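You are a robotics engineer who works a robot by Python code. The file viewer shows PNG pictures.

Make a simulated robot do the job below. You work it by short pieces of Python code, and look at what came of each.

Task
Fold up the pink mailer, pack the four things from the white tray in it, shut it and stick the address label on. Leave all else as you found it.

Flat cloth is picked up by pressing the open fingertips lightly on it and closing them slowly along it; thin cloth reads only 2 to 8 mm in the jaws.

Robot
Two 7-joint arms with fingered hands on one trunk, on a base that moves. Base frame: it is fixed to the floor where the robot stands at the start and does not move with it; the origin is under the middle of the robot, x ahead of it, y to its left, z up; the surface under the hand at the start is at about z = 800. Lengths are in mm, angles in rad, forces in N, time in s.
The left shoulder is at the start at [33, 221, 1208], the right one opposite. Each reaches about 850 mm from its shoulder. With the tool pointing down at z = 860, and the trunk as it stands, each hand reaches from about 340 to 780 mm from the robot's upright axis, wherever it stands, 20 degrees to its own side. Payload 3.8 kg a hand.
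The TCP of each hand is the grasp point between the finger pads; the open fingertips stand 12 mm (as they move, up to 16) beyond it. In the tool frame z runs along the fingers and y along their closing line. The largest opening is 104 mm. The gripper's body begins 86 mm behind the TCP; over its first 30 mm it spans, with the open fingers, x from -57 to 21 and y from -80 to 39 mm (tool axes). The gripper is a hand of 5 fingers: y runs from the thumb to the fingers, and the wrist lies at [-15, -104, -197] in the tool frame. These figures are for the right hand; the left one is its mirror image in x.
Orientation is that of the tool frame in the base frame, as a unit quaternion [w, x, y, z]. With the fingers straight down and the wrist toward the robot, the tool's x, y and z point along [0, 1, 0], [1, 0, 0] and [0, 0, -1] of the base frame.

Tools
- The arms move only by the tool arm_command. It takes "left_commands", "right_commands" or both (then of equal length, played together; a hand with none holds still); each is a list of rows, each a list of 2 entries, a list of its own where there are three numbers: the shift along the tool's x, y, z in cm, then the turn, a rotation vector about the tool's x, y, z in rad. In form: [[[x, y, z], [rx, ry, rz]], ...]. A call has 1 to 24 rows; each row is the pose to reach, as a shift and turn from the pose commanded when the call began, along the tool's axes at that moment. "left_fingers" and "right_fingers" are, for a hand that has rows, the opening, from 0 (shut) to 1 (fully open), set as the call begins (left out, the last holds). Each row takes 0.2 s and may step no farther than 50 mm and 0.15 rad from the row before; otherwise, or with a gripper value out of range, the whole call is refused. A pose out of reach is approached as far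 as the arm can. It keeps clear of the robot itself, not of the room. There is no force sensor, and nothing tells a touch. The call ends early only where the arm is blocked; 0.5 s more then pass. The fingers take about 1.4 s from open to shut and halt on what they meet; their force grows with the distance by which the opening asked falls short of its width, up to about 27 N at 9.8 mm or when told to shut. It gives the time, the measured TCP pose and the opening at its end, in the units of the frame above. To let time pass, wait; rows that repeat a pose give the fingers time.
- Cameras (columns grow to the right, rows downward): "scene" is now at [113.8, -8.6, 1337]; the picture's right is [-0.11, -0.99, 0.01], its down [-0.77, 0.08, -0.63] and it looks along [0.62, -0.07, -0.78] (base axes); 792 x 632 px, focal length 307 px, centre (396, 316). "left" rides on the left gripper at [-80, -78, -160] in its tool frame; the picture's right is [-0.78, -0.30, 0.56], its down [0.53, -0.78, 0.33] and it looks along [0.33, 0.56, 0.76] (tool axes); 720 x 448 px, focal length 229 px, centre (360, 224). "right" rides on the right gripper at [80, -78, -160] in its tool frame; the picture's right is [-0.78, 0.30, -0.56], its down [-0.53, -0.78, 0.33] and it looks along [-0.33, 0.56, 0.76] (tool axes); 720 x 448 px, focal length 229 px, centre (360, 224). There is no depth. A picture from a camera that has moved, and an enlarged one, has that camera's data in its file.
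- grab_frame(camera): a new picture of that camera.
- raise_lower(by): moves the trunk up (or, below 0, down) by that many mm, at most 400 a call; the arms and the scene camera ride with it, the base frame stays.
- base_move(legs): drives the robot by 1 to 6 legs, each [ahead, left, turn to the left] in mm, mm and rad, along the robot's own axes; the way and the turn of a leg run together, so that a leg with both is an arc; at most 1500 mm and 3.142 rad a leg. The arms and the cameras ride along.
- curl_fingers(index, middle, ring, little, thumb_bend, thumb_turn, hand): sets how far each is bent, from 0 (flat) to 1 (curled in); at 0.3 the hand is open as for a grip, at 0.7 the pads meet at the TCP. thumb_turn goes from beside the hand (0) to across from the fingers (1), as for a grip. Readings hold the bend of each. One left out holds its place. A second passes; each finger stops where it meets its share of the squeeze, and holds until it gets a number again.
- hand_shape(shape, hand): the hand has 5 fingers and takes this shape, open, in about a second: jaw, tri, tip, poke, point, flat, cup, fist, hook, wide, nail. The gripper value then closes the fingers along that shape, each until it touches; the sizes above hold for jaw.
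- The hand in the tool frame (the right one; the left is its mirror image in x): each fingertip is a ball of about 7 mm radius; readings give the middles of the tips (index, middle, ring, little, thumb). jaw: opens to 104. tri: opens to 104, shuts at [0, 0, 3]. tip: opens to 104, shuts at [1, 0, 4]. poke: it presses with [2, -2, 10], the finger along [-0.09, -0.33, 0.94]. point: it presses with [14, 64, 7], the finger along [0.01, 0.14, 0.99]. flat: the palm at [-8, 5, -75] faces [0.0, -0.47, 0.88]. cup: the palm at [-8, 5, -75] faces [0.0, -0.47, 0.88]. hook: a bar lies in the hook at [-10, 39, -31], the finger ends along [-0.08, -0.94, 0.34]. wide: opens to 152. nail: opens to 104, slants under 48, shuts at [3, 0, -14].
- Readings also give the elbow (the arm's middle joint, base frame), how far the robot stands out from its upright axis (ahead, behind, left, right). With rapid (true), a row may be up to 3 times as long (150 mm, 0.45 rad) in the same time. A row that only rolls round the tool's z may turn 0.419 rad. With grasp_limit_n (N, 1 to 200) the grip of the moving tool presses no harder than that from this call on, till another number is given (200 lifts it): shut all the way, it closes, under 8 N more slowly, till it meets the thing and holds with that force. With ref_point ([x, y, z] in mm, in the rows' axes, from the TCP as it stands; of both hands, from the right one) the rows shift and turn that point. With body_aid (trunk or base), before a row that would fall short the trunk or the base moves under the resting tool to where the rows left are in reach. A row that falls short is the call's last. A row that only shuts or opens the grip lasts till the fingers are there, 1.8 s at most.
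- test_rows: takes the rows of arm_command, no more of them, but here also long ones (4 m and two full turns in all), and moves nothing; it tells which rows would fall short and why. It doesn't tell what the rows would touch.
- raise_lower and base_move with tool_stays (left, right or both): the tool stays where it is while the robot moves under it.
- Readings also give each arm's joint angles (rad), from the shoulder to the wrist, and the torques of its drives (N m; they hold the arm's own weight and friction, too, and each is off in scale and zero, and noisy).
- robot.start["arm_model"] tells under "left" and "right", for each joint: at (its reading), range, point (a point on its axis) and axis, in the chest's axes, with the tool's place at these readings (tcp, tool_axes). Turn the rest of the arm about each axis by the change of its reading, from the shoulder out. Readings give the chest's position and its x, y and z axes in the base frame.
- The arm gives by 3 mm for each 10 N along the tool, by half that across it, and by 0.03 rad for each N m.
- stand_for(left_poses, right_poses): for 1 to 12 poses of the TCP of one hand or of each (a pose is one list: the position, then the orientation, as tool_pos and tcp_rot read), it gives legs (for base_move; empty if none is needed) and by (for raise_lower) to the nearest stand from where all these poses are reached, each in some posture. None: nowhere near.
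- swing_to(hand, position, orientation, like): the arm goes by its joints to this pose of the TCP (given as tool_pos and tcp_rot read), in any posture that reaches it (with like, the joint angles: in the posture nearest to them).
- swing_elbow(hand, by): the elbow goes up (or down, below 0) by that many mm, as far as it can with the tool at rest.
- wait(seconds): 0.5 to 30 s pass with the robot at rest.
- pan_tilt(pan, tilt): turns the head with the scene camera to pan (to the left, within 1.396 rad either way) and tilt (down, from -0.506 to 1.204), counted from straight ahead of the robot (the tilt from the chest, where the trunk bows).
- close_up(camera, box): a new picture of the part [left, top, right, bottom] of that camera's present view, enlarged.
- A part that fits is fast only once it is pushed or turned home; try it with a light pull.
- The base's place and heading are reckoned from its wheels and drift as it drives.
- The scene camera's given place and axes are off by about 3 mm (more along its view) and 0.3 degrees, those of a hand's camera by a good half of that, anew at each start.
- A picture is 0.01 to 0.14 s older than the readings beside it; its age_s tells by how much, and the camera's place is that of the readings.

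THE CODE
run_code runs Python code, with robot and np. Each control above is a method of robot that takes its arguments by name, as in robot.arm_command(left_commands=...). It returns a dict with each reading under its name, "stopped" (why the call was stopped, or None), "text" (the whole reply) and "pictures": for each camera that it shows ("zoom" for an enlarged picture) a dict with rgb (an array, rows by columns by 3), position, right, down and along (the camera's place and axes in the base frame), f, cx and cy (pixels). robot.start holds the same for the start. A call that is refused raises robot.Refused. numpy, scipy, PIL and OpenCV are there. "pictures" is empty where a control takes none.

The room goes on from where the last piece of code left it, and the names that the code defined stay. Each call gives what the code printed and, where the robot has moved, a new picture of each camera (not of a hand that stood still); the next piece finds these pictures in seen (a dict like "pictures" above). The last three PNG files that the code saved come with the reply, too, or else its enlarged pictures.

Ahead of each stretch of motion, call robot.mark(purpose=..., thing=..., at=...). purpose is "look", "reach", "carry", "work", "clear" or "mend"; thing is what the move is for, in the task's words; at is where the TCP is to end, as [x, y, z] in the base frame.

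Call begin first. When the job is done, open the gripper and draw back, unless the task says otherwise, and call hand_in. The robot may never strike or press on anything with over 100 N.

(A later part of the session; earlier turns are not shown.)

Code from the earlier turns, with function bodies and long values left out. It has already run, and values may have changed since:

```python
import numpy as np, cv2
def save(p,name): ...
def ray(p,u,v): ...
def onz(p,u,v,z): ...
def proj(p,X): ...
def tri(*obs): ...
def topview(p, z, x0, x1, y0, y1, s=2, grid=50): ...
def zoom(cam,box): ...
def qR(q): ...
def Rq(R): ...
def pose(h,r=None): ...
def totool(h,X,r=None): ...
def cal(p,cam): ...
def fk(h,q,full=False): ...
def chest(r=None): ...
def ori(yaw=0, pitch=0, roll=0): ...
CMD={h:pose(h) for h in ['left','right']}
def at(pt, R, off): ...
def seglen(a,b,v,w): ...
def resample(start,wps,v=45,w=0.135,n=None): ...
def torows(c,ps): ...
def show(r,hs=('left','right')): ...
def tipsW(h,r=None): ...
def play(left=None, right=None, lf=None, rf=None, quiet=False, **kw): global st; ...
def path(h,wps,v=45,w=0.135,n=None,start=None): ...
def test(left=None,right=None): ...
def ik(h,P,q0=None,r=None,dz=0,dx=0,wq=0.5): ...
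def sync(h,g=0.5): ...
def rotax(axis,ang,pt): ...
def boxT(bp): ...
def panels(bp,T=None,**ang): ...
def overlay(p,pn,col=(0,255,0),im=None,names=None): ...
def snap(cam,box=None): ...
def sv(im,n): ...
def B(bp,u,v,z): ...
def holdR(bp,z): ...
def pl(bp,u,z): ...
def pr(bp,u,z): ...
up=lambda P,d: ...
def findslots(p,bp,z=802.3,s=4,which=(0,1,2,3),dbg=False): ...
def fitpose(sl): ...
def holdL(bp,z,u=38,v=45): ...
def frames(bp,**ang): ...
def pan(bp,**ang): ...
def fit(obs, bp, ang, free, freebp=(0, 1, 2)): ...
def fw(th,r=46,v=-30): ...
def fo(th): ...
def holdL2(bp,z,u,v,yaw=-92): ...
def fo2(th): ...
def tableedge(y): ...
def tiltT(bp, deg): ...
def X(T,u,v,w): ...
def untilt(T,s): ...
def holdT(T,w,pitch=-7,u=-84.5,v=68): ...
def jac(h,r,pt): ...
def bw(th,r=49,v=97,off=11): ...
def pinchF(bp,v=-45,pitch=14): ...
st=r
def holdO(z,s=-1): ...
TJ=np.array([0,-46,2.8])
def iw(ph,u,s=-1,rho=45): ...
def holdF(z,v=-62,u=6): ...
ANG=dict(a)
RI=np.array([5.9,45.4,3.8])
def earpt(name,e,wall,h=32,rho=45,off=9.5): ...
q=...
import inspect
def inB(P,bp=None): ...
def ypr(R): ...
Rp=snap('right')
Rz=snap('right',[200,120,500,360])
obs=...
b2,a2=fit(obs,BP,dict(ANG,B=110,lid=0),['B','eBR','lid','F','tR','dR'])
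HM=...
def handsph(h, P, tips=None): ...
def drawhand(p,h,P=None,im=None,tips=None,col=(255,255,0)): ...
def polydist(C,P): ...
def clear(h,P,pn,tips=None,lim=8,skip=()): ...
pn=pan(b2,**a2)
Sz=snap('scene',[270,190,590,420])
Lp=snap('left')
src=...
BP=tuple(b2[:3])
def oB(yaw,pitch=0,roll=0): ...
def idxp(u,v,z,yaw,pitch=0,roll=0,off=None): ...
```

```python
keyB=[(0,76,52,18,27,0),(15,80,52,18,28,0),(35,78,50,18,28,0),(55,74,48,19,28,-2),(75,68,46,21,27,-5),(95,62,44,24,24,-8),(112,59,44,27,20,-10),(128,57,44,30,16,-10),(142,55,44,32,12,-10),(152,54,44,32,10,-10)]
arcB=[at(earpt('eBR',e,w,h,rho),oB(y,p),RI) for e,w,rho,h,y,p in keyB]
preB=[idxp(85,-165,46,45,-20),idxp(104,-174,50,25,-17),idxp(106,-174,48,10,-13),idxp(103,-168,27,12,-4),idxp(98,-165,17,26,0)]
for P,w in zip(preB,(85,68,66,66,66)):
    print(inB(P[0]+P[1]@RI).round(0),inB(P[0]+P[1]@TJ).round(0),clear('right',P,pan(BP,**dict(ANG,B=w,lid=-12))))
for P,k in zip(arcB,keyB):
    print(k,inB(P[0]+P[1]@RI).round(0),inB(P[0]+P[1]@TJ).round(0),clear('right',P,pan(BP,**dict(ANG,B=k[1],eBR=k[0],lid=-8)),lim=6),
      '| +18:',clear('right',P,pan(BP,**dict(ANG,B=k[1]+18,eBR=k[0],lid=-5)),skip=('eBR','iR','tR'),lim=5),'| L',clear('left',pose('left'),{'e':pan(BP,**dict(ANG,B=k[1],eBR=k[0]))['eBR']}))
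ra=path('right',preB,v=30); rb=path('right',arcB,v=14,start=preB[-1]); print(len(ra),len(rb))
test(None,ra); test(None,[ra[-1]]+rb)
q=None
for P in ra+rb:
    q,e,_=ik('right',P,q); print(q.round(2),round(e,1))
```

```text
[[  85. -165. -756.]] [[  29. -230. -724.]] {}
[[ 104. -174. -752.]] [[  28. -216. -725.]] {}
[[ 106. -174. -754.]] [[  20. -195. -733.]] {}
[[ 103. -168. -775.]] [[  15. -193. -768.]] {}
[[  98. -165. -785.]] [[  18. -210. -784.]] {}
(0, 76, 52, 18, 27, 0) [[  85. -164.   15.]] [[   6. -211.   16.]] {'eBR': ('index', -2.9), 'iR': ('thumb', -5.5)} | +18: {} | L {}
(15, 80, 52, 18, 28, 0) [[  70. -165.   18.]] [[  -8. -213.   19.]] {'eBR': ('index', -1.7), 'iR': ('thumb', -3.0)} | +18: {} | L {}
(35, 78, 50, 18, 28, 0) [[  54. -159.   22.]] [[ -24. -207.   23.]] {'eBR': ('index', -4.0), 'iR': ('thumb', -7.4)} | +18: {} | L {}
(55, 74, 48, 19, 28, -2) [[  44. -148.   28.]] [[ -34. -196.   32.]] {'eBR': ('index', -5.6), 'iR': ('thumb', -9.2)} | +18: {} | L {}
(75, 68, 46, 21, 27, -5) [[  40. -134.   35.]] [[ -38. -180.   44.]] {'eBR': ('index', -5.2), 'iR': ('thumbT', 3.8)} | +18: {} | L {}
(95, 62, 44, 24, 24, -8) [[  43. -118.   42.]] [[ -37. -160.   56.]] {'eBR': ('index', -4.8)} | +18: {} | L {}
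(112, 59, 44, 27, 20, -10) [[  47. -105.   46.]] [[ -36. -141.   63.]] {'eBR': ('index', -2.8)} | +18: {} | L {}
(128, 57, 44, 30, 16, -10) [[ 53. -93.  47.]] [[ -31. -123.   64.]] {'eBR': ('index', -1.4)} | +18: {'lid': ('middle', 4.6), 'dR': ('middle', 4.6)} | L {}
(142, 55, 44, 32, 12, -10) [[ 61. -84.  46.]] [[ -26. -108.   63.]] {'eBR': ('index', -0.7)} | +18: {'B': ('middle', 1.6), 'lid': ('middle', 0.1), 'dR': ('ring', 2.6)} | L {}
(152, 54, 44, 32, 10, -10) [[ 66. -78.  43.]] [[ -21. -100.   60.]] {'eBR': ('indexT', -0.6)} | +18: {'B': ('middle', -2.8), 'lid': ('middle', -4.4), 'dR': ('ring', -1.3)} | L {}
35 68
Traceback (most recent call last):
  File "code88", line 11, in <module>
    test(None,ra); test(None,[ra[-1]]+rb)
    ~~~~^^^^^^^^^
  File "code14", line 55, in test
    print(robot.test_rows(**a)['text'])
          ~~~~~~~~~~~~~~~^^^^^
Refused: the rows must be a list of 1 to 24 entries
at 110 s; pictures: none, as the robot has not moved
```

```python
def Bz(u,v,z,bp=None): return B(bp or BP,u,v,z+802.3)
def idxp(u,v,z,yaw,pitch=0,roll=0,off=None): return at(Bz(u,v,z),oB(yaw,pitch,roll),RI if off is None else off)
keyB=[(0,76,52,17,28,-8),(15,80,52,17,29,-8),(35,78,50,18,29,-8),(55,74,48,19,28,-8),(75,68,46,21,27,-9),(95,62,44,24,24,-10),(112,59,44,27,20,-10),(128,57,44,30,16,-10),(142,55,44,32,12,-10),(152,54,44,32,10,-10)]
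arcB=[at(earpt('eBR',e,w,h,rho),oB(y,p),RI) for e,w,rho,h,y,p in keyB]
preB=[idxp(85,-165,48,44,-20),idxp(104,-174,52,22,-17),idxp(106,-174,50,7,-14),idxp(103,-168,27,10,-9),idxp(97,-165,15,27,-8)]
for P,w in zip(preB,(85,68,66,66,66)):
    print(inB(P[0]+P[1]@RI).round(0),inB(P[0]+P[1]@TJ).round(0),clear('right',P,pan(BP,**dict(ANG,B=w,lid=-12))))
for P,k in zip(arcB,keyB):
    print(k,inB(P[0]+P[1]@RI).round(0),inB(P[0]+P[1]@TJ).round(0),clear('right',P,pan(BP,**dict(ANG,B=k[1],eBR=k[0],lid=-8)),lim=6),
      '| +18:',clear('right',P,pan(BP,**dict(ANG,B=k[1]+18,eBR=k[0],lid=-5)),skip=('eBR','iR','tR'),lim=5))
ra=path('right',preB,v=30); rb=path('right',arcB,v=14,start=preB[-1]); print(len(ra),len(rb))
test(None,ra); test(None,[ra[-1]]+rb)
q=None
for P in ra+rb:
    q,e,_=ik('right',P,q); print(q.round(2),round(e,1))
```

```text
[[  85. -165.   48.]] [[  28. -229.   80.]] {'eBR': ('indexT', 3.6), 'dR': ('index', -10.5)}
[[ 104. -174.   52.]] [[  25. -212.   80.]] {'dR': ('index', 3.3)}
[[ 106. -174.   50.]] [[  19. -191.   73.]] {}
[[ 103. -168.   27.]] [[  15. -189.   42.]] {'iR': ('thumbT', -5.0)}
[[  97. -165.   15.]] [[  19. -211.   29.]] {'eBR': ('index', 4.6), 'iR': ('thumb', -6.1)}
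(0, 76, 52, 17, 28, -8) [[  84. -164.   14.]] [[   7. -212.   28.]] {'eBR': ('index', 0.3), 'iR': ('thumb', -4.4)} | +18: {}
(15, 80, 52, 17, 29, -8) [[  70. -165.   17.]] [[  -6. -214.   31.]] {'eBR': ('index', 0.9), 'iR': ('thumb', -1.7)} | +18: {'dR': ('palm', 4.7)}
(35, 78, 50, 18, 29, -8) [[  54. -159.   22.]] [[ -22. -208.   36.]] {'eBR': ('index', -2.0), 'iR': ('thumb', -6.6)} | +18: {}
(55, 74, 48, 19, 28, -8) [[  44. -148.   28.]] [[ -33. -195.   41.]] {'eBR': ('index', -5.4), 'iR': ('thumb', -7.8)} | +18: {}
(75, 68, 46, 21, 27, -9) [[  40. -134.   35.]] [[ -38. -180.   50.]] {'eBR': ('index', -6.0)} | +18: {'dR': ('middle', 3.7)}
(95, 62, 44, 24, 24, -10) [[  43. -118.   42.]] [[ -37. -160.   59.]] {'eBR': ('index', -5.2)} | +18: {}
(112, 59, 44, 27, 20, -10) [[  47. -105.   46.]] [[ -36. -141.   63.]] {'eBR': ('index', -2.8)} | +18: {}
(128, 57, 44, 30, 16, -10) [[ 53. -93.  47.]] [[ -31. -123.   64.]] {'eBR': ('index', -1.4)} | +18: {'lid': ('middle', 4.6), 'dR': ('middle', 4.6)}
(142, 55, 44, 32, 12, -10) [[ 61. -84.  46.]] [[ -26. -108.   63.]] {'eBR': ('index', -0.7)} | +18: {'B': ('middle', 1.6), 'lid': ('middle', 0.1), 'dR': ('ring', 2.6)}
(152, 54, 44, 32, 10, -10) [[ 66. -78.  43.]] [[ -21. -100.   60.]] {'eBR': ('indexT', -0.6)} | +18: {'B': ('middle', -2.8), 'lid': ('middle', -4.4), 'dR': ('ring', -1.3)}
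10 11
right hand would fall short: row 5, 6, 7, 8, 9 (row 5: joint 5, 7 at its end (1 is at the shoulder); short by 4.0 mm and 0.14 rad; another posture of the arm reaches the last pose; with body_aid the robot looks for a place from which the rows are in reach)
right fingertips at the last pose, as now bent (base frame): [[546.0, -348.0, 819.0], [550.0, -365.0, 818.0], [557.0, -381.0, 822.0], [566.0, -393.0, 836.0], [460.0, -389.0, 832.0]]
right hand would fall short: row 6, 7, 8, 9, 10, 11, 12 (row 6: joint 5, 7 at its end (1 is at the shoulder); short by 14.0 mm and 0.017 rad; another posture of the arm reaches the last pose; with body_aid the robot looks for a place from which the rows are in reach)
right fingertips at the last pose, as now bent (base frame): [[525.0, -260.0, 846.0], [524.0, -277.0, 846.0], [526.0, -294.0, 850.0], [531.0, -308.0, 863.0], [431.0, -273.0, 863.0]]
[ 0.73  0.52 -0.57  1.66 -2.33  1.64  3.  ] 0.0
[ 0.64  0.41 -0.4   1.66 -2.49  1.7   3.  ] 0.0
[ 0.58  0.27 -0.26  1.68 -2.69  1.76  3.  ] 0.0
[ 0.54  0.14 -0.15  1.7  -2.86  1.78  3.  ] 2.3
[ 0.51  0.12 -0.08  1.71 -2.86  1.76  3.  ] 30.1
[ 0.47  0.09 -0.01  1.74 -2.86  1.72  3.  ] 58.6
[ 0.4   0.07  0.03  1.78 -2.86  1.65  3.  ] 72.2
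[ 0.34  0.09 -0.01  1.8  -2.86  1.55  3.  ] 52.3
[ 0.34  0.12 -0.08  1.8  -2.86  1.54  3.  ] 23.3
[ 0.34  0.14 -0.12  1.8  -2.86  1.53  2.96] 0.0
[ 0.3   0.15 -0.12  1.85 -2.85  1.54  2.95] 0.0
[ 0.26  0.15 -0.12  1.91 -2.84  1.56  2.95] 0.0
[ 0.23  0.15 -0.13  1.96 -2.85  1.57  2.96] 0.0
[ 0.22  0.15 -0.15  2.   -2.86  1.59  3.  ] 2.1
[ 0.22  0.14 -0.15  2.01 -2.86  1.62  3.  ] 11.1
[ 0.24  0.11 -0.15  2.   -2.86  1.64  3.  ] 22.2
[ 0.27  0.08 -0.14  1.98 -2.86  1.67  3.  ] 36.4
[ 0.27  0.05 -0.12  1.97 -2.86  1.66  3.  ] 54.3
[ 0.28  0.03 -0.1   1.94 -2.86  1.64  3.  ] 72.6
[ 0.29 -0.   -0.08  1.91 -2.86  1.62  3.  ] 91.4
[ 0.29 -0.03 -0.06  1.87 -2.86  1.58  3.  ] 107.6
at 110 s; pictures: scene
```

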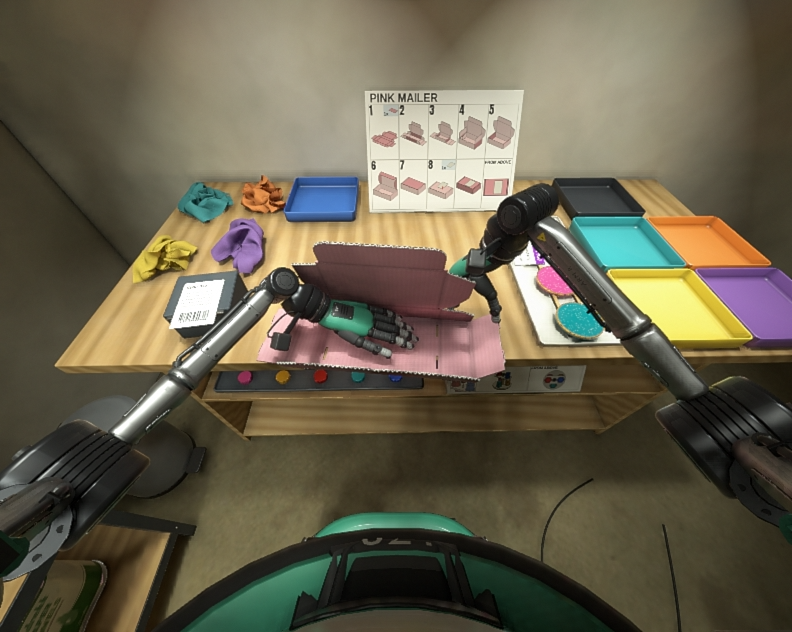

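```python
def fkW(h,q):
    c,C=chest(); a,b=fk(h,q); return (c+C@a,C@b)
print(fkW('right',np.array(st['right_joint angles']))[0],pose('right')[0])
ret=[idxp(88,-175,46,52,-20),idxp(100,-215,70,48,-8),idxp(70,-260,150,40,15),idxp(50,-270,200,30,32)]
q=None
rr=path('right',ret,v=45)
for P in rr:
    q,e,_=ik('right',P,q); print(q.round(2),round(e,1),clear('right',P,pan(BP,**dict(ANG,B=66,lid=-12))))
tg=idxp(106,-190,110,8,-5)
qn,e,_=ik('right',tg,[0.4,0.3,-0.1,1.8,0.4,-1.6,0]); print(qn.round(2),e)
pr_=pan(BP,**dict(ANG,B=66,lid=-12))
for s in np.linspace(0,1,11):
    P=fkW('right',q+(qn-q)*s); print(P[0].round(0),ypr(P[1]),clear('right',P,pr_,lim=60), handsph('right',P)[0][:,2].min().round(0))
test(None,rr)
```

```text
[ 485.81363531 -347.4643123   873.52545218] [ 485.7 -348.9  871.7]
[ 0.75  0.55 -0.58  1.62 -2.27  1.62  2.89] 0.0 {'eBR': ('middleT', -1.8), 'dR': ('middle', 0.1)}
[ 0.68  0.62 -0.48  1.66 -2.22  1.54  2.85] 0.0 {}
[ 0.58  0.69 -0.36  1.72 -2.16  1.44  2.82] 0.0 {}
[ 0.43  0.75 -0.22  1.86 -2.11  1.35  2.84] 0.0 {}
[ 0.27  0.77 -0.05  1.97 -2.07  1.27  2.84] 0.0 {}
[ 0.11  0.74  0.13  2.06 -2.03  1.2   2.81] 0.0 {}
[-0.02  0.67  0.26  2.16 -2.03  1.13  2.8 ] 0.0 {}
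[-0.12  0.59  0.35  2.25 -2.06  1.05  2.8 ] 0.0 {}
[-0.2   0.49  0.41  2.33 -2.09  0.96  2.79] 0.0 {}
[ 0.45  0.22 -0.19  1.98  0.2  -1.73  0.23] 0.0005406262307599382
[ 452. -471.  981.] [24.2 32.   0. ] {} 953.0
[ 484. -440. 1048.] [28.1 51.7 -3. ] {} 1009.0
[ 506. -439. 1115.] [24.2 69.7 -3.6] {} 1069.0
[ 524. -463. 1165.] [15.5 82.9  0.9] {} 1086.0
[ 542. -502. 1184.] [ 4.8 87.8  9.4] {} 1086.0
[ 563. -538. 1168.] [-7.1 82.8 18.1] {} 1089.0
[ 582. -554. 1122.] [-19.2  68.7  22.2] {} 1079.0
[ 593. -539. 1059.] [-27.3  50.   19.5] {} 1022.0
[ 586. -497.  996.] [-26.9  30.9  12. ] {} 969.0
[ 557. -439.  947.] [-16.6  12.6   4.1] {} 933.0
[ 506. -383.  920.] [ 2.2 -5.   0. ] {'iR': ('thumbT', 51.5), 'dR': ('index', 33.5)} 912.0
every row is in reach
right fingertips at the last pose, as now bent (base frame): [[488.0, -448.0, 1005.0], [494.0, -464.0, 1004.0], [499.0, -480.0, 1007.0], [500.0, -496.0, 1020.0], [416.0, -488.0, 955.0]]
at 110 s; pictures: scene
```

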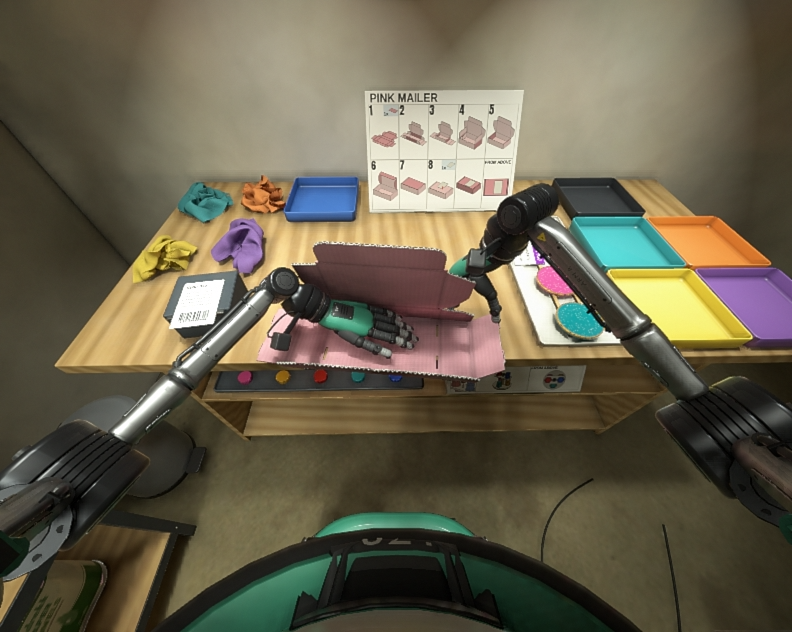

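```python
robot.mark(purpose='mend',thing='back right ear of the pink mailer (wrist at its limit)',at=[float(x) for x in tg[0]])
r=play(None,rr)
try:
    r=robot.swing_to(hand='right',position=[float(x) for x in tg[0]],orientation=[float(x) for x in Rq(tg[1])],like=[float(x) for x in qn]); st=r; CMD['right']=tg; print(r['text'][:300]); show(r)
except robot.Refused as e: print('refused',e)
Sz=snap('scene',[330,200,590,410]); sv(Sz['rgb'],'a.png')
```

```text
t 113.5 stopped None
right pos [ 452.5 -470.9  981.5] err [-0.   0.4  0. ] roterr [-0.2 -0.2  0.1] w 77.3 q [-0.241, 0.565, 0.403, 2.334, -2.075, 0.901, 2.833] elbow [-14.9, -588.5, 957.7]
time_s: 117.7
left_tool_pos: [457.8, -143.6, 770.2]
left_tcp_rot: [0.089, 0.996, -0.002, -0.024]
left_gripper_width: 96.0
left_shape: flat
left_bend: [0.01, 0.0, 0.0, 0.01, 0.7, 0.0]
left_fingertips: [[-12.8, 95.7, -25.0], [11.5, 105.9, -19.2], [31.5, 97.1, -22.0], [54.8, 75.0, -35.8], [-39.8, 57.2,
t 117.7 stopped None
left pos [ 457.8 -143.6  770.2] err [ 1.9 -2.7  8.7] roterr [-3.2 -1.3 -0.4] w 96.0 q [0.572, 0.447, -0.637, 1.414, 1.396, -1.271, -1.196] elbow [181.8, 131.3, 963.8]
right pos [ 506.  -382.8  919.4] err [-0.2  0.2 -0.6] roterr [-0.1 -0.3  0.1] w 77.3 q [0.45, 0.237, -0.195, 1.986, 0.208, -1.726, 0.244] elbow [167.8, -481.6, 935.4]
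at 118 s; pictures: scene, right, a.png
```

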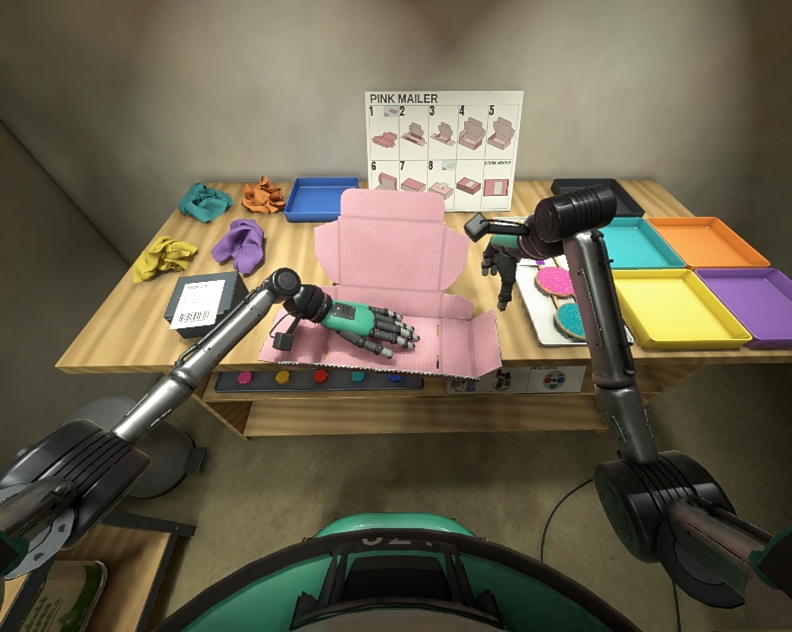

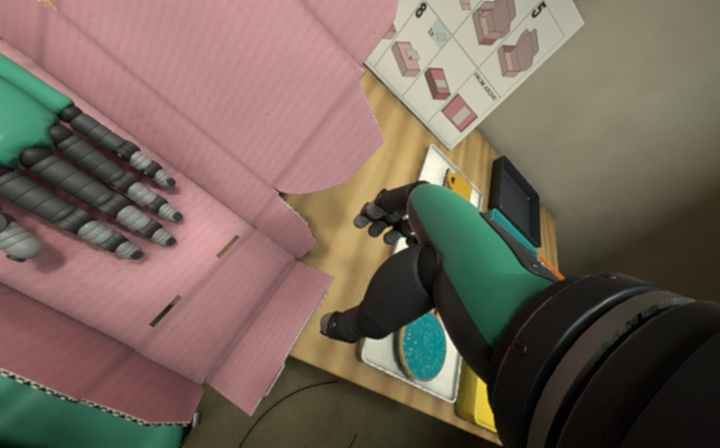

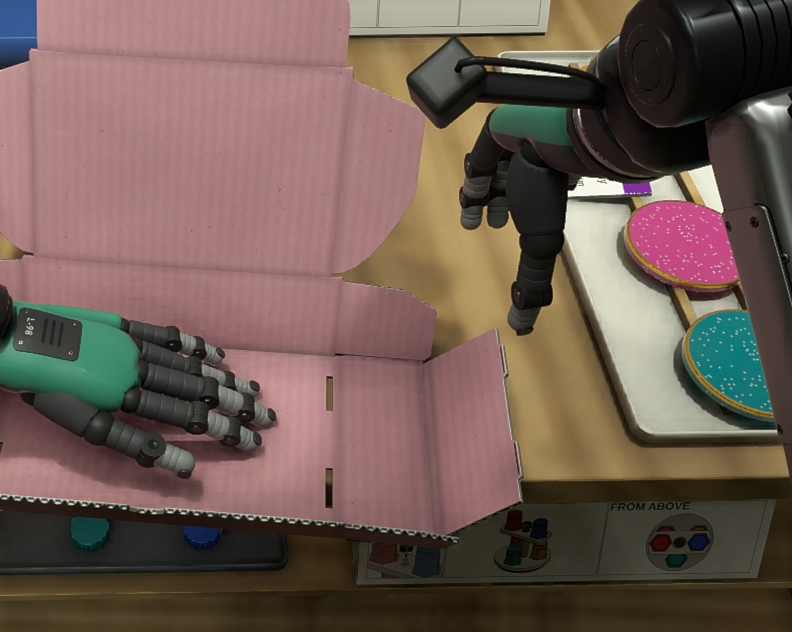

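```python
Rp=snap('right')
obs=[(Sz,329.5,393,'floor',37.6,-109.5),(Sz,329,487.5,'floor',-37.6,-109.5),(Rp,165.5,310,'floor',-37.6,-109.5),(Rp,228,246,'floor',37.6,-109.5),
     (Sz,343,280,'B',128,-112.5),(Sz,437,309,'eBR',113,-179),(Rp,315,243,'eBR',113,-179),(Sz,458,540,'eFR',-113,-179),(Sz,423,107,'dR',245,-154.5),(Rp,383,143,'dR',191,-154.5),(Sz,353,68,'lid',268,-104.5),(Sz,31,48,'lid',268,104.5),
     (Sz,520,502,'iR',-66,-238.5),(Sz,498,329,'iR',66,-238.5),(Rp,331,277,'iR',66,-238.5),(Rp,251,416,'iR',-66,-238.5),(Rp,203,383,'oR',-72.5,-175.5)]
b2,a2=fit(obs,BP,dict(ANG,tR=50),['B','eBR','lid','F','tR','dR'])
sv(overlay(Sz,pan(b2,**a2)),'a.png'); sv(overlay(Rp,pan(b2,**a2)),'b.png')
```

```text
bp [ 466.4 -176.6   -5.9  802.3    0.     0. ] {'B': 57.1, 'eBR': 5.5, 'lid': 4.4, 'F': 68.3, 'tR': 51.9, 'dR': -17.4} res [ 0.7  1.6  3.6  2.7  1.   0.4  3.   1.8  1.2 51.   1.   1.   1.7  0.9
  4.4  1.   0.4]
at 118 s; pictures: a.png, b.png
```

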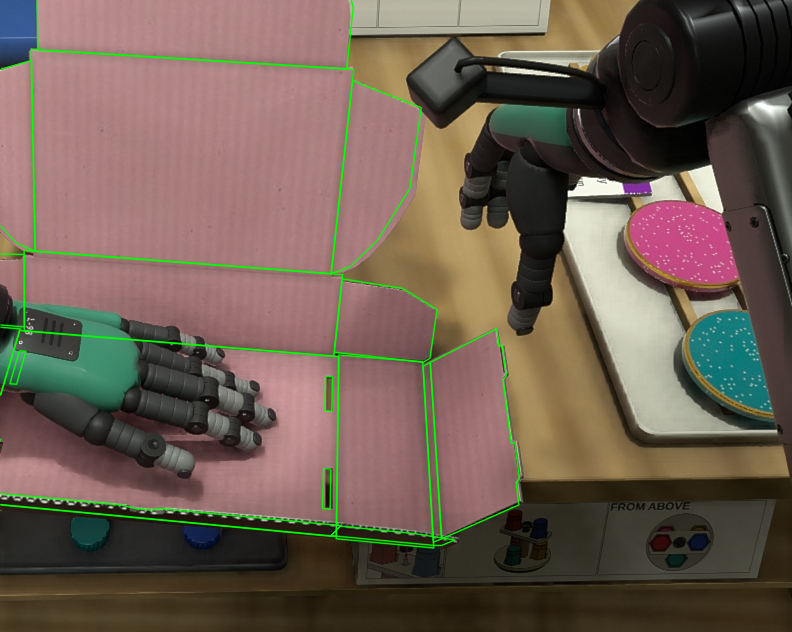

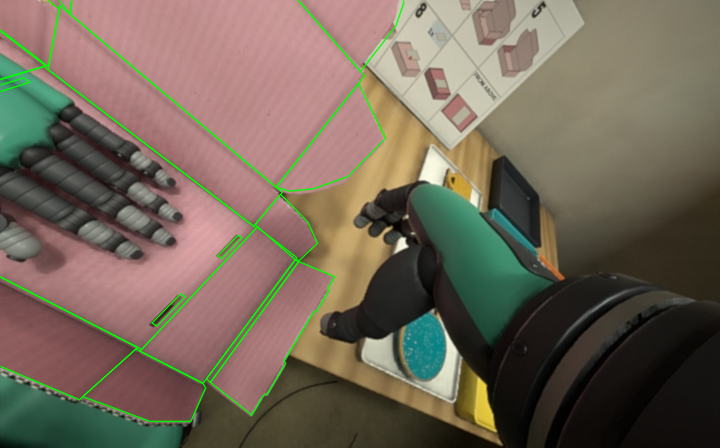

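```python
BP=(466.2,-176.6,-5.9); ANG.update(B=58,lid=2,F=68.3,tR=52,eBR=0)
arcB=[at(earpt('eBR',e,w,h,rho),oB(y,p),RI) for e,w,rho,h,y,p in keyB]
preB=[idxp(112,-175,60,8,-9),idxp(110,-169,28,12,-9),idxp(99,-165,15,27,-8)]
for P,w in zip(preB,(58,58,60)):
    print(inB(P[0]+P[1]@RI).round(0),inB(P[0]+P[1]@TJ).round(0),clear('right',P,pan(BP,**dict(ANG,B=w))))
ra=path('right',preB,v=30); rb=path('right',arcB[:4],v=14,start=preB[-1]); rc=path('right',arcB[4:],v=14,start=arcB[3]); print(len(ra),len(rb),len(rc))
t=robot.test_rows(right_commands=torows(CMD['right'],ra+rb+rc))['text']; print(t)
if t.startswith('every'):
    robot.mark(purpose='work',thing='back right ear of the pink mailer',at=[float(x) for x in rb[-1][0]])
    r=play(None,ra+rb)
    print(inB(tipsW('right')).round(0))
    Sz=snap('scene',[330,200,590,410]); sv(Sz['rgb'],'a.png')
```

```text
[[ 112. -175.   60.]] [[  24. -193.   75.]] {}
[[ 110. -169.   28.]] [[  23. -194.   43.]] {'iR': ('thumbT', 3.3)}
[[  99. -165.   15.]] [[  21. -211.   29.]] {'eBR': ('index', -0.9), 'iR': ('thumb', -10.1)}
5 5 7
every row is in reach
right fingertips at the last pose, as now bent (base frame): [[525.0, -261.0, 845.0], [526.0, -278.0, 845.0], [528.0, -295.0, 849.0], [533.0, -309.0, 862.0], [434.0, -273.0, 862.0]]
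t 120.3 stopped None
right pos [ 455.8 -350.7  838.9] err [ 0.3 -0.4 -1.1] roterr [ 0.1 -0.1 -0.1] w 77.9 q [0.253, 0.323, -0.267, 2.012, 0.38, -1.545, 0.035] elbow [109.1, -508.0, 921.5]
[[  44. -148.   26.]
 [  52. -163.   26.]
 [  61. -178.   30.]
 [  71. -189.   44.]
 [ -34. -196.   40.]]
at 120 s; pictures: scene, right, a.png
```

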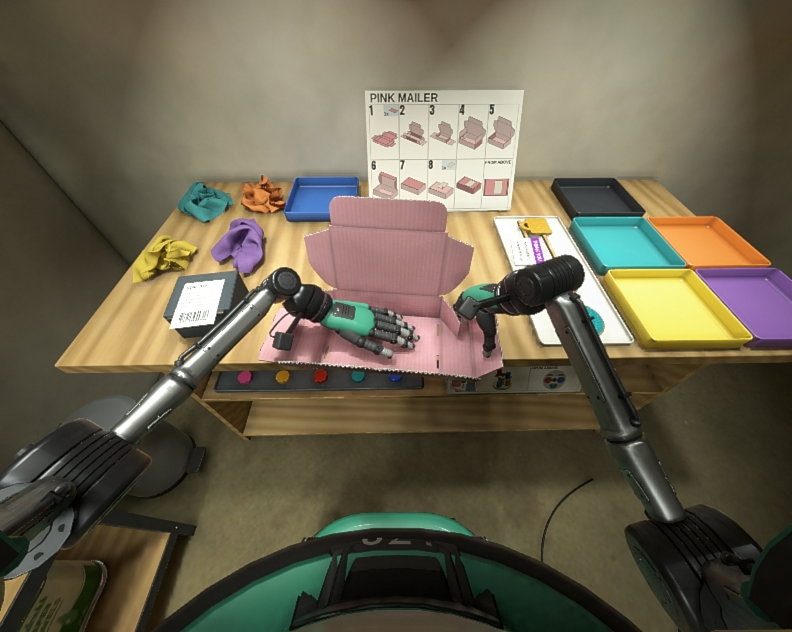

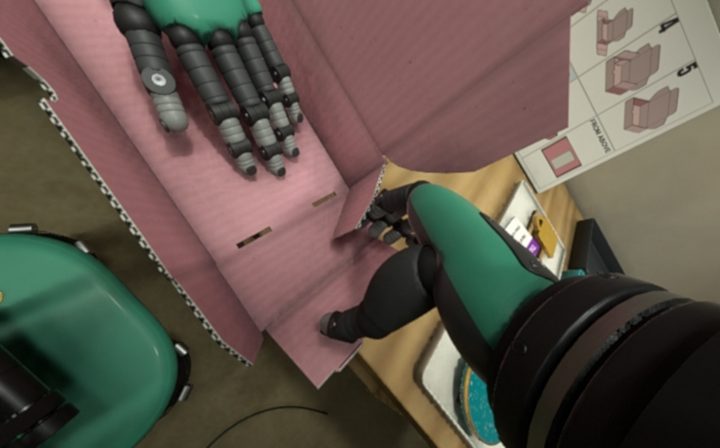

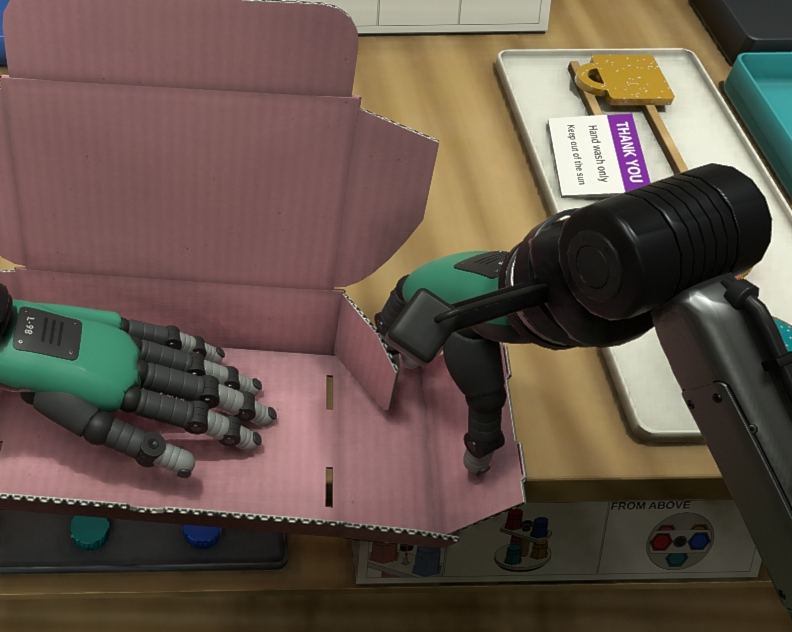

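```python
robot.mark(purpose='work',thing='back right ear of the pink mailer',at=[float(x) for x in rc[-1][0]])
r=play(None,rc)
print(inB(tipsW('right')).round(0))
Sz=snap('scene',[330,200,590,410]); sv(Sz['rgb'],'a.png')
```

```text
t 122.2 stopped None
right pos [ 480.4 -269.4  856.4] err [-0.2  0.7 -0.5] roterr [-0.1  0.1 -0. ] w 77.9 q [0.492, 0.213, -0.553, 1.862, 0.166, -1.672, 0.529] elbow [171.1, -465.9, 934.1]
[[  66.  -77.   42.]
 [  69.  -94.   42.]
 [  73. -111.   46.]
 [  80. -124.   59.]
 [ -22.  -99.   59.]]
at 122 s; pictures: scene, right, a.png
```

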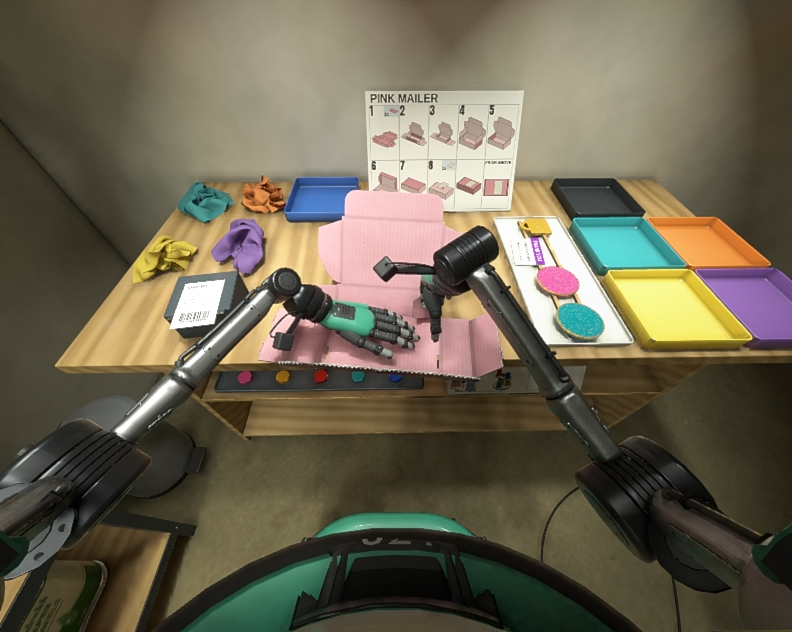

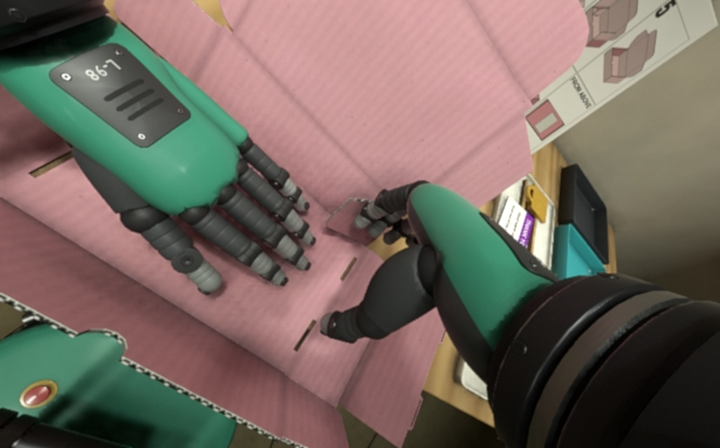

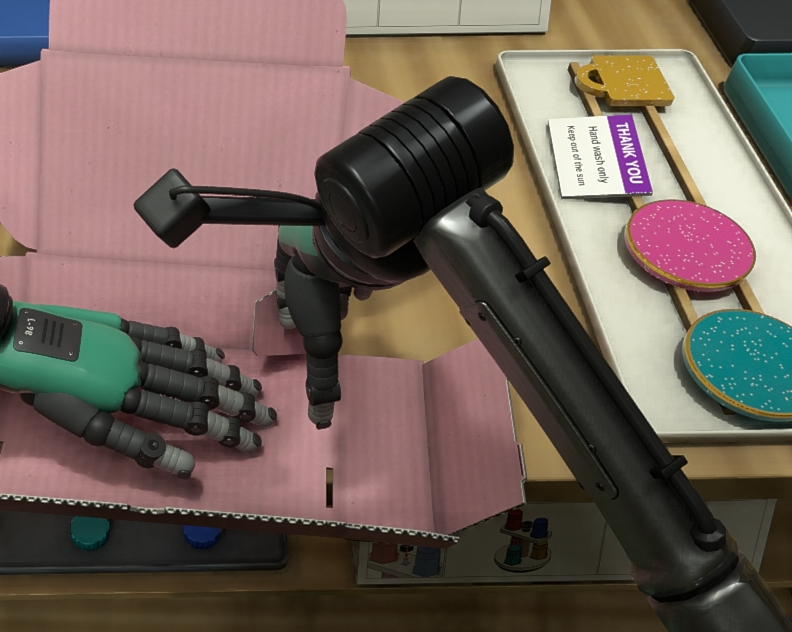

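```python
def jawtips(o,h='right'):
    a=np.array([[6,7,4],[-11,7,4],[-27,8,0],[-42,10,-12],[0,-8,3]],float); b=np.array([[6,59,3],[-11,59,4],[-28,60,0],[-43,57,-19],[0,-60,2]],float)
    t=a+(b-a)*o
    if h=='left': t[:,0]*=-1
    return t
T4=jawtips(0.4)
keyF=[(0,78,52,16,-12,15),(15,81,52,16,-12,15),(35,80,50,17,-10,15),(55,76,48,19,-8,17),(75,72,46,21,-5,20),(95,67,44,24,0,22),(112,63,44,27,0,24),(128,60,44,29,0,24),(142,58,44,30,0,24),(152,57,44,30,0,24)]
arcF=[at(earpt('eFR',e,w,h,rho),oB(y,p),T4[4]) for e,w,rho,h,y,p in keyF]
def thp(u,v,z,yaw,pitch=0,roll=0,off=None): return at(Bz(u,v,z),oB(yaw,pitch,roll),T4[4] if off is None else off)
A1=dict(ANG,eBR=70,tR=48)
preF=[idxp(42,-112,62,12,-8),thp(-55,-165,82,0,2),thp(-106,-166,72,-8,12),thp(-106,-165,30,-12,15),thp(-94,-165,14,-12,15)]
for P in preF:
    print(inB(P[0]+T4@P[1].T).round(0).tolist(),clear('right',P,pan(BP,**A1),T4))
for P,k in zip(arcF,keyF):
    pn=pan(BP,**dict(A1,F=k[1],eFR=k[0]))
    print(k,inB(P[0]+T4[[4,0,2]]@P[1].T).round(0).tolist(),clear('right',P,pn,T4,lim=8),'| L',clear('left',pose('left'),{'e':pn['eFR']}))
def hh(PL,PR,tl=None,tr=None):
    a,ra_,na=handsph('left',PL,tl); b,rb_,nb=handsph('right',PR,tr)
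    d=np.linalg.norm(a[:,None]-b[None],axis=2)-ra_[:,None]-rb_[None]; i,j=np.unravel_index(d.argmin(),d.shape); return na[i],nb[j],round(float(d[i,j]),1)
print(hh(pose('left'),arcF[-1],None,T4))
ra=path('right',preF,v=35); rb=path('right',arcF[:4],v=14,start=preF[-1]); rc=path('right',arcF[4:],v=14,start=arcF[3]); print(len(ra),len(rb),len(rc))
print(robot.test_rows(right_commands=torows(CMD['right'],ra+rb+rc))['text'])
q=None
for P in ra+rb+rc:
    q,e,_=ik('right',P,q); print(q.round(2),round(e,1))
```

```text
[[25.0, -116.0, 65.0], [28.0, -132.0, 64.0], [33.0, -148.0, 68.0], [38.0, -162.0, 83.0], [-28.0, -133.0, 74.0]] {'eBR': ('middle', -3.1)}
[[2.0, -159.0, 83.0], [2.0, -176.0, 83.0], [2.0, -192.0, 87.0], [2.0, -207.0, 101.0], [-55.0, -165.0, 82.0]] {}
[[-50.0, -168.0, 83.0], [-52.0, -185.0, 82.0], [-55.0, -201.0, 87.0], [-60.0, -215.0, 101.0], [-106.0, -166.0, 72.0]] {}
[[-51.0, -171.0, 44.0], [-54.0, -187.0, 43.0], [-58.0, -203.0, 47.0], [-65.0, -217.0, 62.0], [-106.0, -165.0, 30.0]] {'iR': ('ringT', 2.7)}
[[-39.0, -171.0, 28.0], [-42.0, -187.0, 27.0], [-46.0, -203.0, 31.0], [-53.0, -217.0, 46.0], [-94.0, -165.0, 14.0]] {'eFR': ('thumb', 3.1), 'iR': ('littleT', -8.1)}
(0, 78, 52, 16, -12, 15) [[-84.0, -165.0, 14.0], [-29.0, -170.0, 27.0], [-36.0, -203.0, 31.0]] {'eFR': ('thumbT', 0.8), 'iR': ('littleT', -8.2)} | L {}
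(15, 81, 52, 16, -12, 15) [[-69.0, -165.0, 16.0], [-14.0, -171.0, 30.0], [-21.0, -203.0, 34.0]] {'eFR': ('thumbT', 0.8), 'oR': ('thumbT', 7.8), 'iR': ('littleT', -7.2)} | L {}
(35, 80, 50, 17, -10, 15) [[-53.0, -159.0, 20.0], [2.0, -163.0, 34.0], [-4.0, -195.0, 38.0]] {'eFR': ('thumb', -0.4), 'iR': ('littleT', 1.1)} | L {}
(55, 76, 48, 19, -8, 17) [[-43.0, -148.0, 27.0], [12.0, -149.0, 42.0], [7.0, -183.0, 46.0]] {'eFR': ('thumb', -2.8)} | L {}
(75, 72, 46, 21, -5, 20) [[-38.0, -134.0, 33.0], [16.0, -132.0, 51.0], [13.0, -166.0, 55.0]] {'eFR': ('thumb', -3.6), 'eBR': ('indexT', 3.1)} | L {}
(95, 67, 44, 24, 0, 22) [[-39.0, -118.0, 40.0], [14.0, -112.0, 60.0], [13.0, -146.0, 64.0]] {'eFR': ('thumb', -3.3)} | L {}
(112, 63, 44, 27, 0, 24) [[-44.0, -105.0, 44.0], [8.0, -99.0, 66.0], [8.0, -132.0, 70.0]] {'eFR': ('thumb', -2.8)} | L {}
(128, 60, 44, 29, 0, 24) [[-50.0, -93.0, 45.0], [2.0, -87.0, 67.0], [1.0, -120.0, 71.0]] {'eFR': ('thumb', -1.9)} | L {}
(142, 58, 44, 30, 0, 24) [[-58.0, -84.0, 44.0], [-5.0, -78.0, 66.0], [-6.0, -111.0, 70.0]] {'eFR': ('thumb', -1.1)} | L {}
(152, 57, 44, 30, 0, 24) [[-63.0, -78.0, 41.0], [-11.0, -72.0, 63.0], [-11.0, -106.0, 67.0]] {'eFR': ('thumb', -0.6)} | L {}
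('index', 'indexT', 35.3)
7 5 7
every row is in reach
right fingertips at the last pose, as now bent (base frame): [[464.0, -249.0, 872.0], [463.0, -266.0, 872.0], [460.0, -283.0, 876.0], [454.0, -297.0, 890.0], [379.0, -246.0, 835.0]]
[ 0.42  0.29 -0.5   2.    0.21 -1.69  0.5 ] 0.0
[ 0.33  0.35 -0.47  2.14  0.16 -1.68  0.54] 0.0
[ 0.23  0.39 -0.46  2.26  0.06 -1.66  0.63] 0.0
[ 0.11  0.43 -0.49  2.37 -0.11 -1.62  0.75] 0.0
[-0.02  0.48 -0.58  2.47 -0.34 -1.59  0.89] 0.0
[-0.09  0.49 -0.65  2.42 -0.51 -1.51  1.02] 0.0
[-0.09  0.48 -0.66  2.31 -0.55 -1.43  1.09] 0.0
[-0.06  0.47 -0.65  2.29 -0.53 -1.42  1.08] 0.0
[-0.03  0.46 -0.63  2.26 -0.5  -1.42  1.06] 0.0
[ 0.01  0.45 -0.63  2.24 -0.47 -1.41  1.03] 0.0
[ 0.04  0.44 -0.63  2.22 -0.45 -1.4   1.01] 0.0
[ 0.06  0.43 -0.65  2.21 -0.46 -1.38  1.  ] 0.0
[ 0.07  0.43 -0.67  2.2  -0.49 -1.35  1.  ] 0.0
[ 0.08  0.44 -0.69  2.21 -0.5  -1.32  0.99] 0.0
[ 0.09  0.45 -0.71  2.22 -0.49 -1.28  0.97] 0.0
[ 0.09  0.43 -0.75  2.22 -0.55 -1.28  0.99] 0.0
[ 0.09  0.4  -0.78  2.21 -0.59 -1.3   0.99] 0.0
[ 0.09  0.37 -0.81  2.21 -0.62 -1.32  1.  ] 0.0
[ 0.09  0.35 -0.84  2.2  -0.66 -1.33  1.01] 0.0
at 122 s; pictures: scene
```

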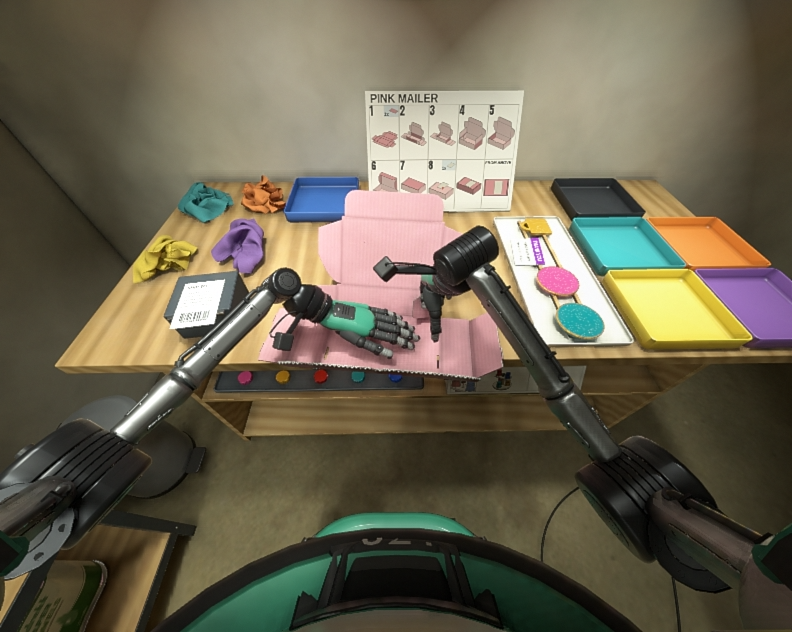

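```python
robot.mark(purpose='work',thing='front right ear of the pink mailer',at=[float(x) for x in rb[-1][0]])
r=play(None,ra+rb,rf=0.4)
print(inB(tipsW('right')).round(0))
Sz=snap('scene',[330,220,590,430]); sv(Sz['rgb'],'a.png')
```

```text
t 125.1 stopped None
right pos [ 433.  -326.8  840.3] err [-1.5 -1.1  0.5] roterr [-0.3 -0.  -0.3] w 42.5 q [0.061, 0.433, -0.648, 2.21, -0.468, -1.384, 1.0] elbow [52.2, -527.3, 917.2]
[[  11. -151.   42.]
 [   8. -168.   43.]
 [   6. -185.   47.]
 [   1. -198.   58.]
 [ -44. -148.   27.]]
at 125 s; pictures: scene, right, a.png
```

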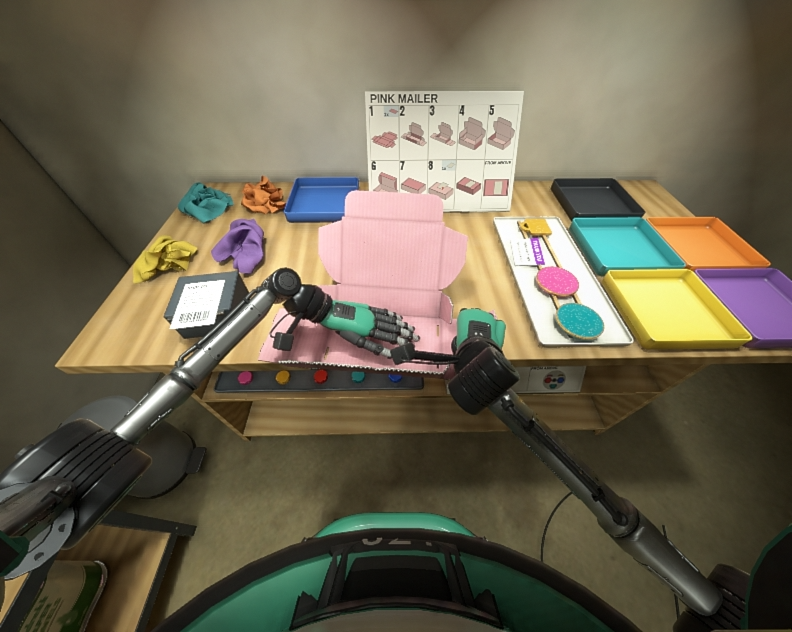

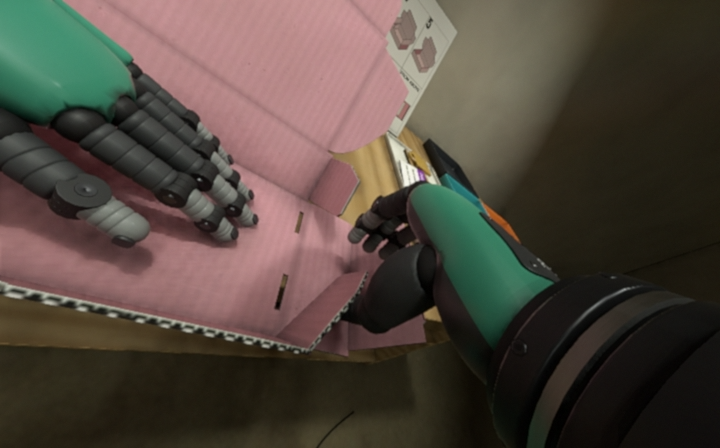

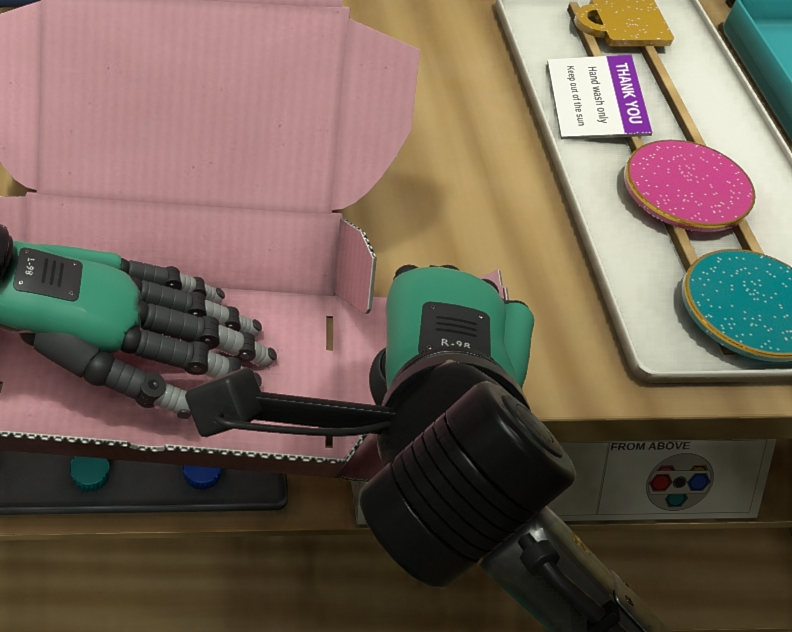

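```python
robot.mark(purpose='work',thing='front right ear of the pink mailer',at=[float(x) for x in rc[-1][0]])
r=play(None,rc)
print(inB(tipsW('right')).round(0))
Sz=snap('scene',[330,220,590,430]); sv(Sz['rgb'],'a.png'); Rp=snap('right'); Lp=snap('left'); sv(snap('left',[230,20,470,170])['rgb'],'b.png')
```

```text
t 127.0 stopped None
right pos [ 420.8 -251.9  856.5] err [ 0.2 -1.5 -0.9] roterr [ 0.1 -0.   0.1] w 42.5 q [0.086, 0.356, -0.834, 2.199, -0.656, -1.326, 1.005] elbow [53.9, -501.4, 909.5]
[[ -10.  -74.   62.]
 [ -10.  -91.   62.]
 [ -11. -108.   67.]
 [ -15. -122.   77.]
 [ -61.  -79.   41.]]
at 127 s; pictures: scene, right, a.png, b.png
```

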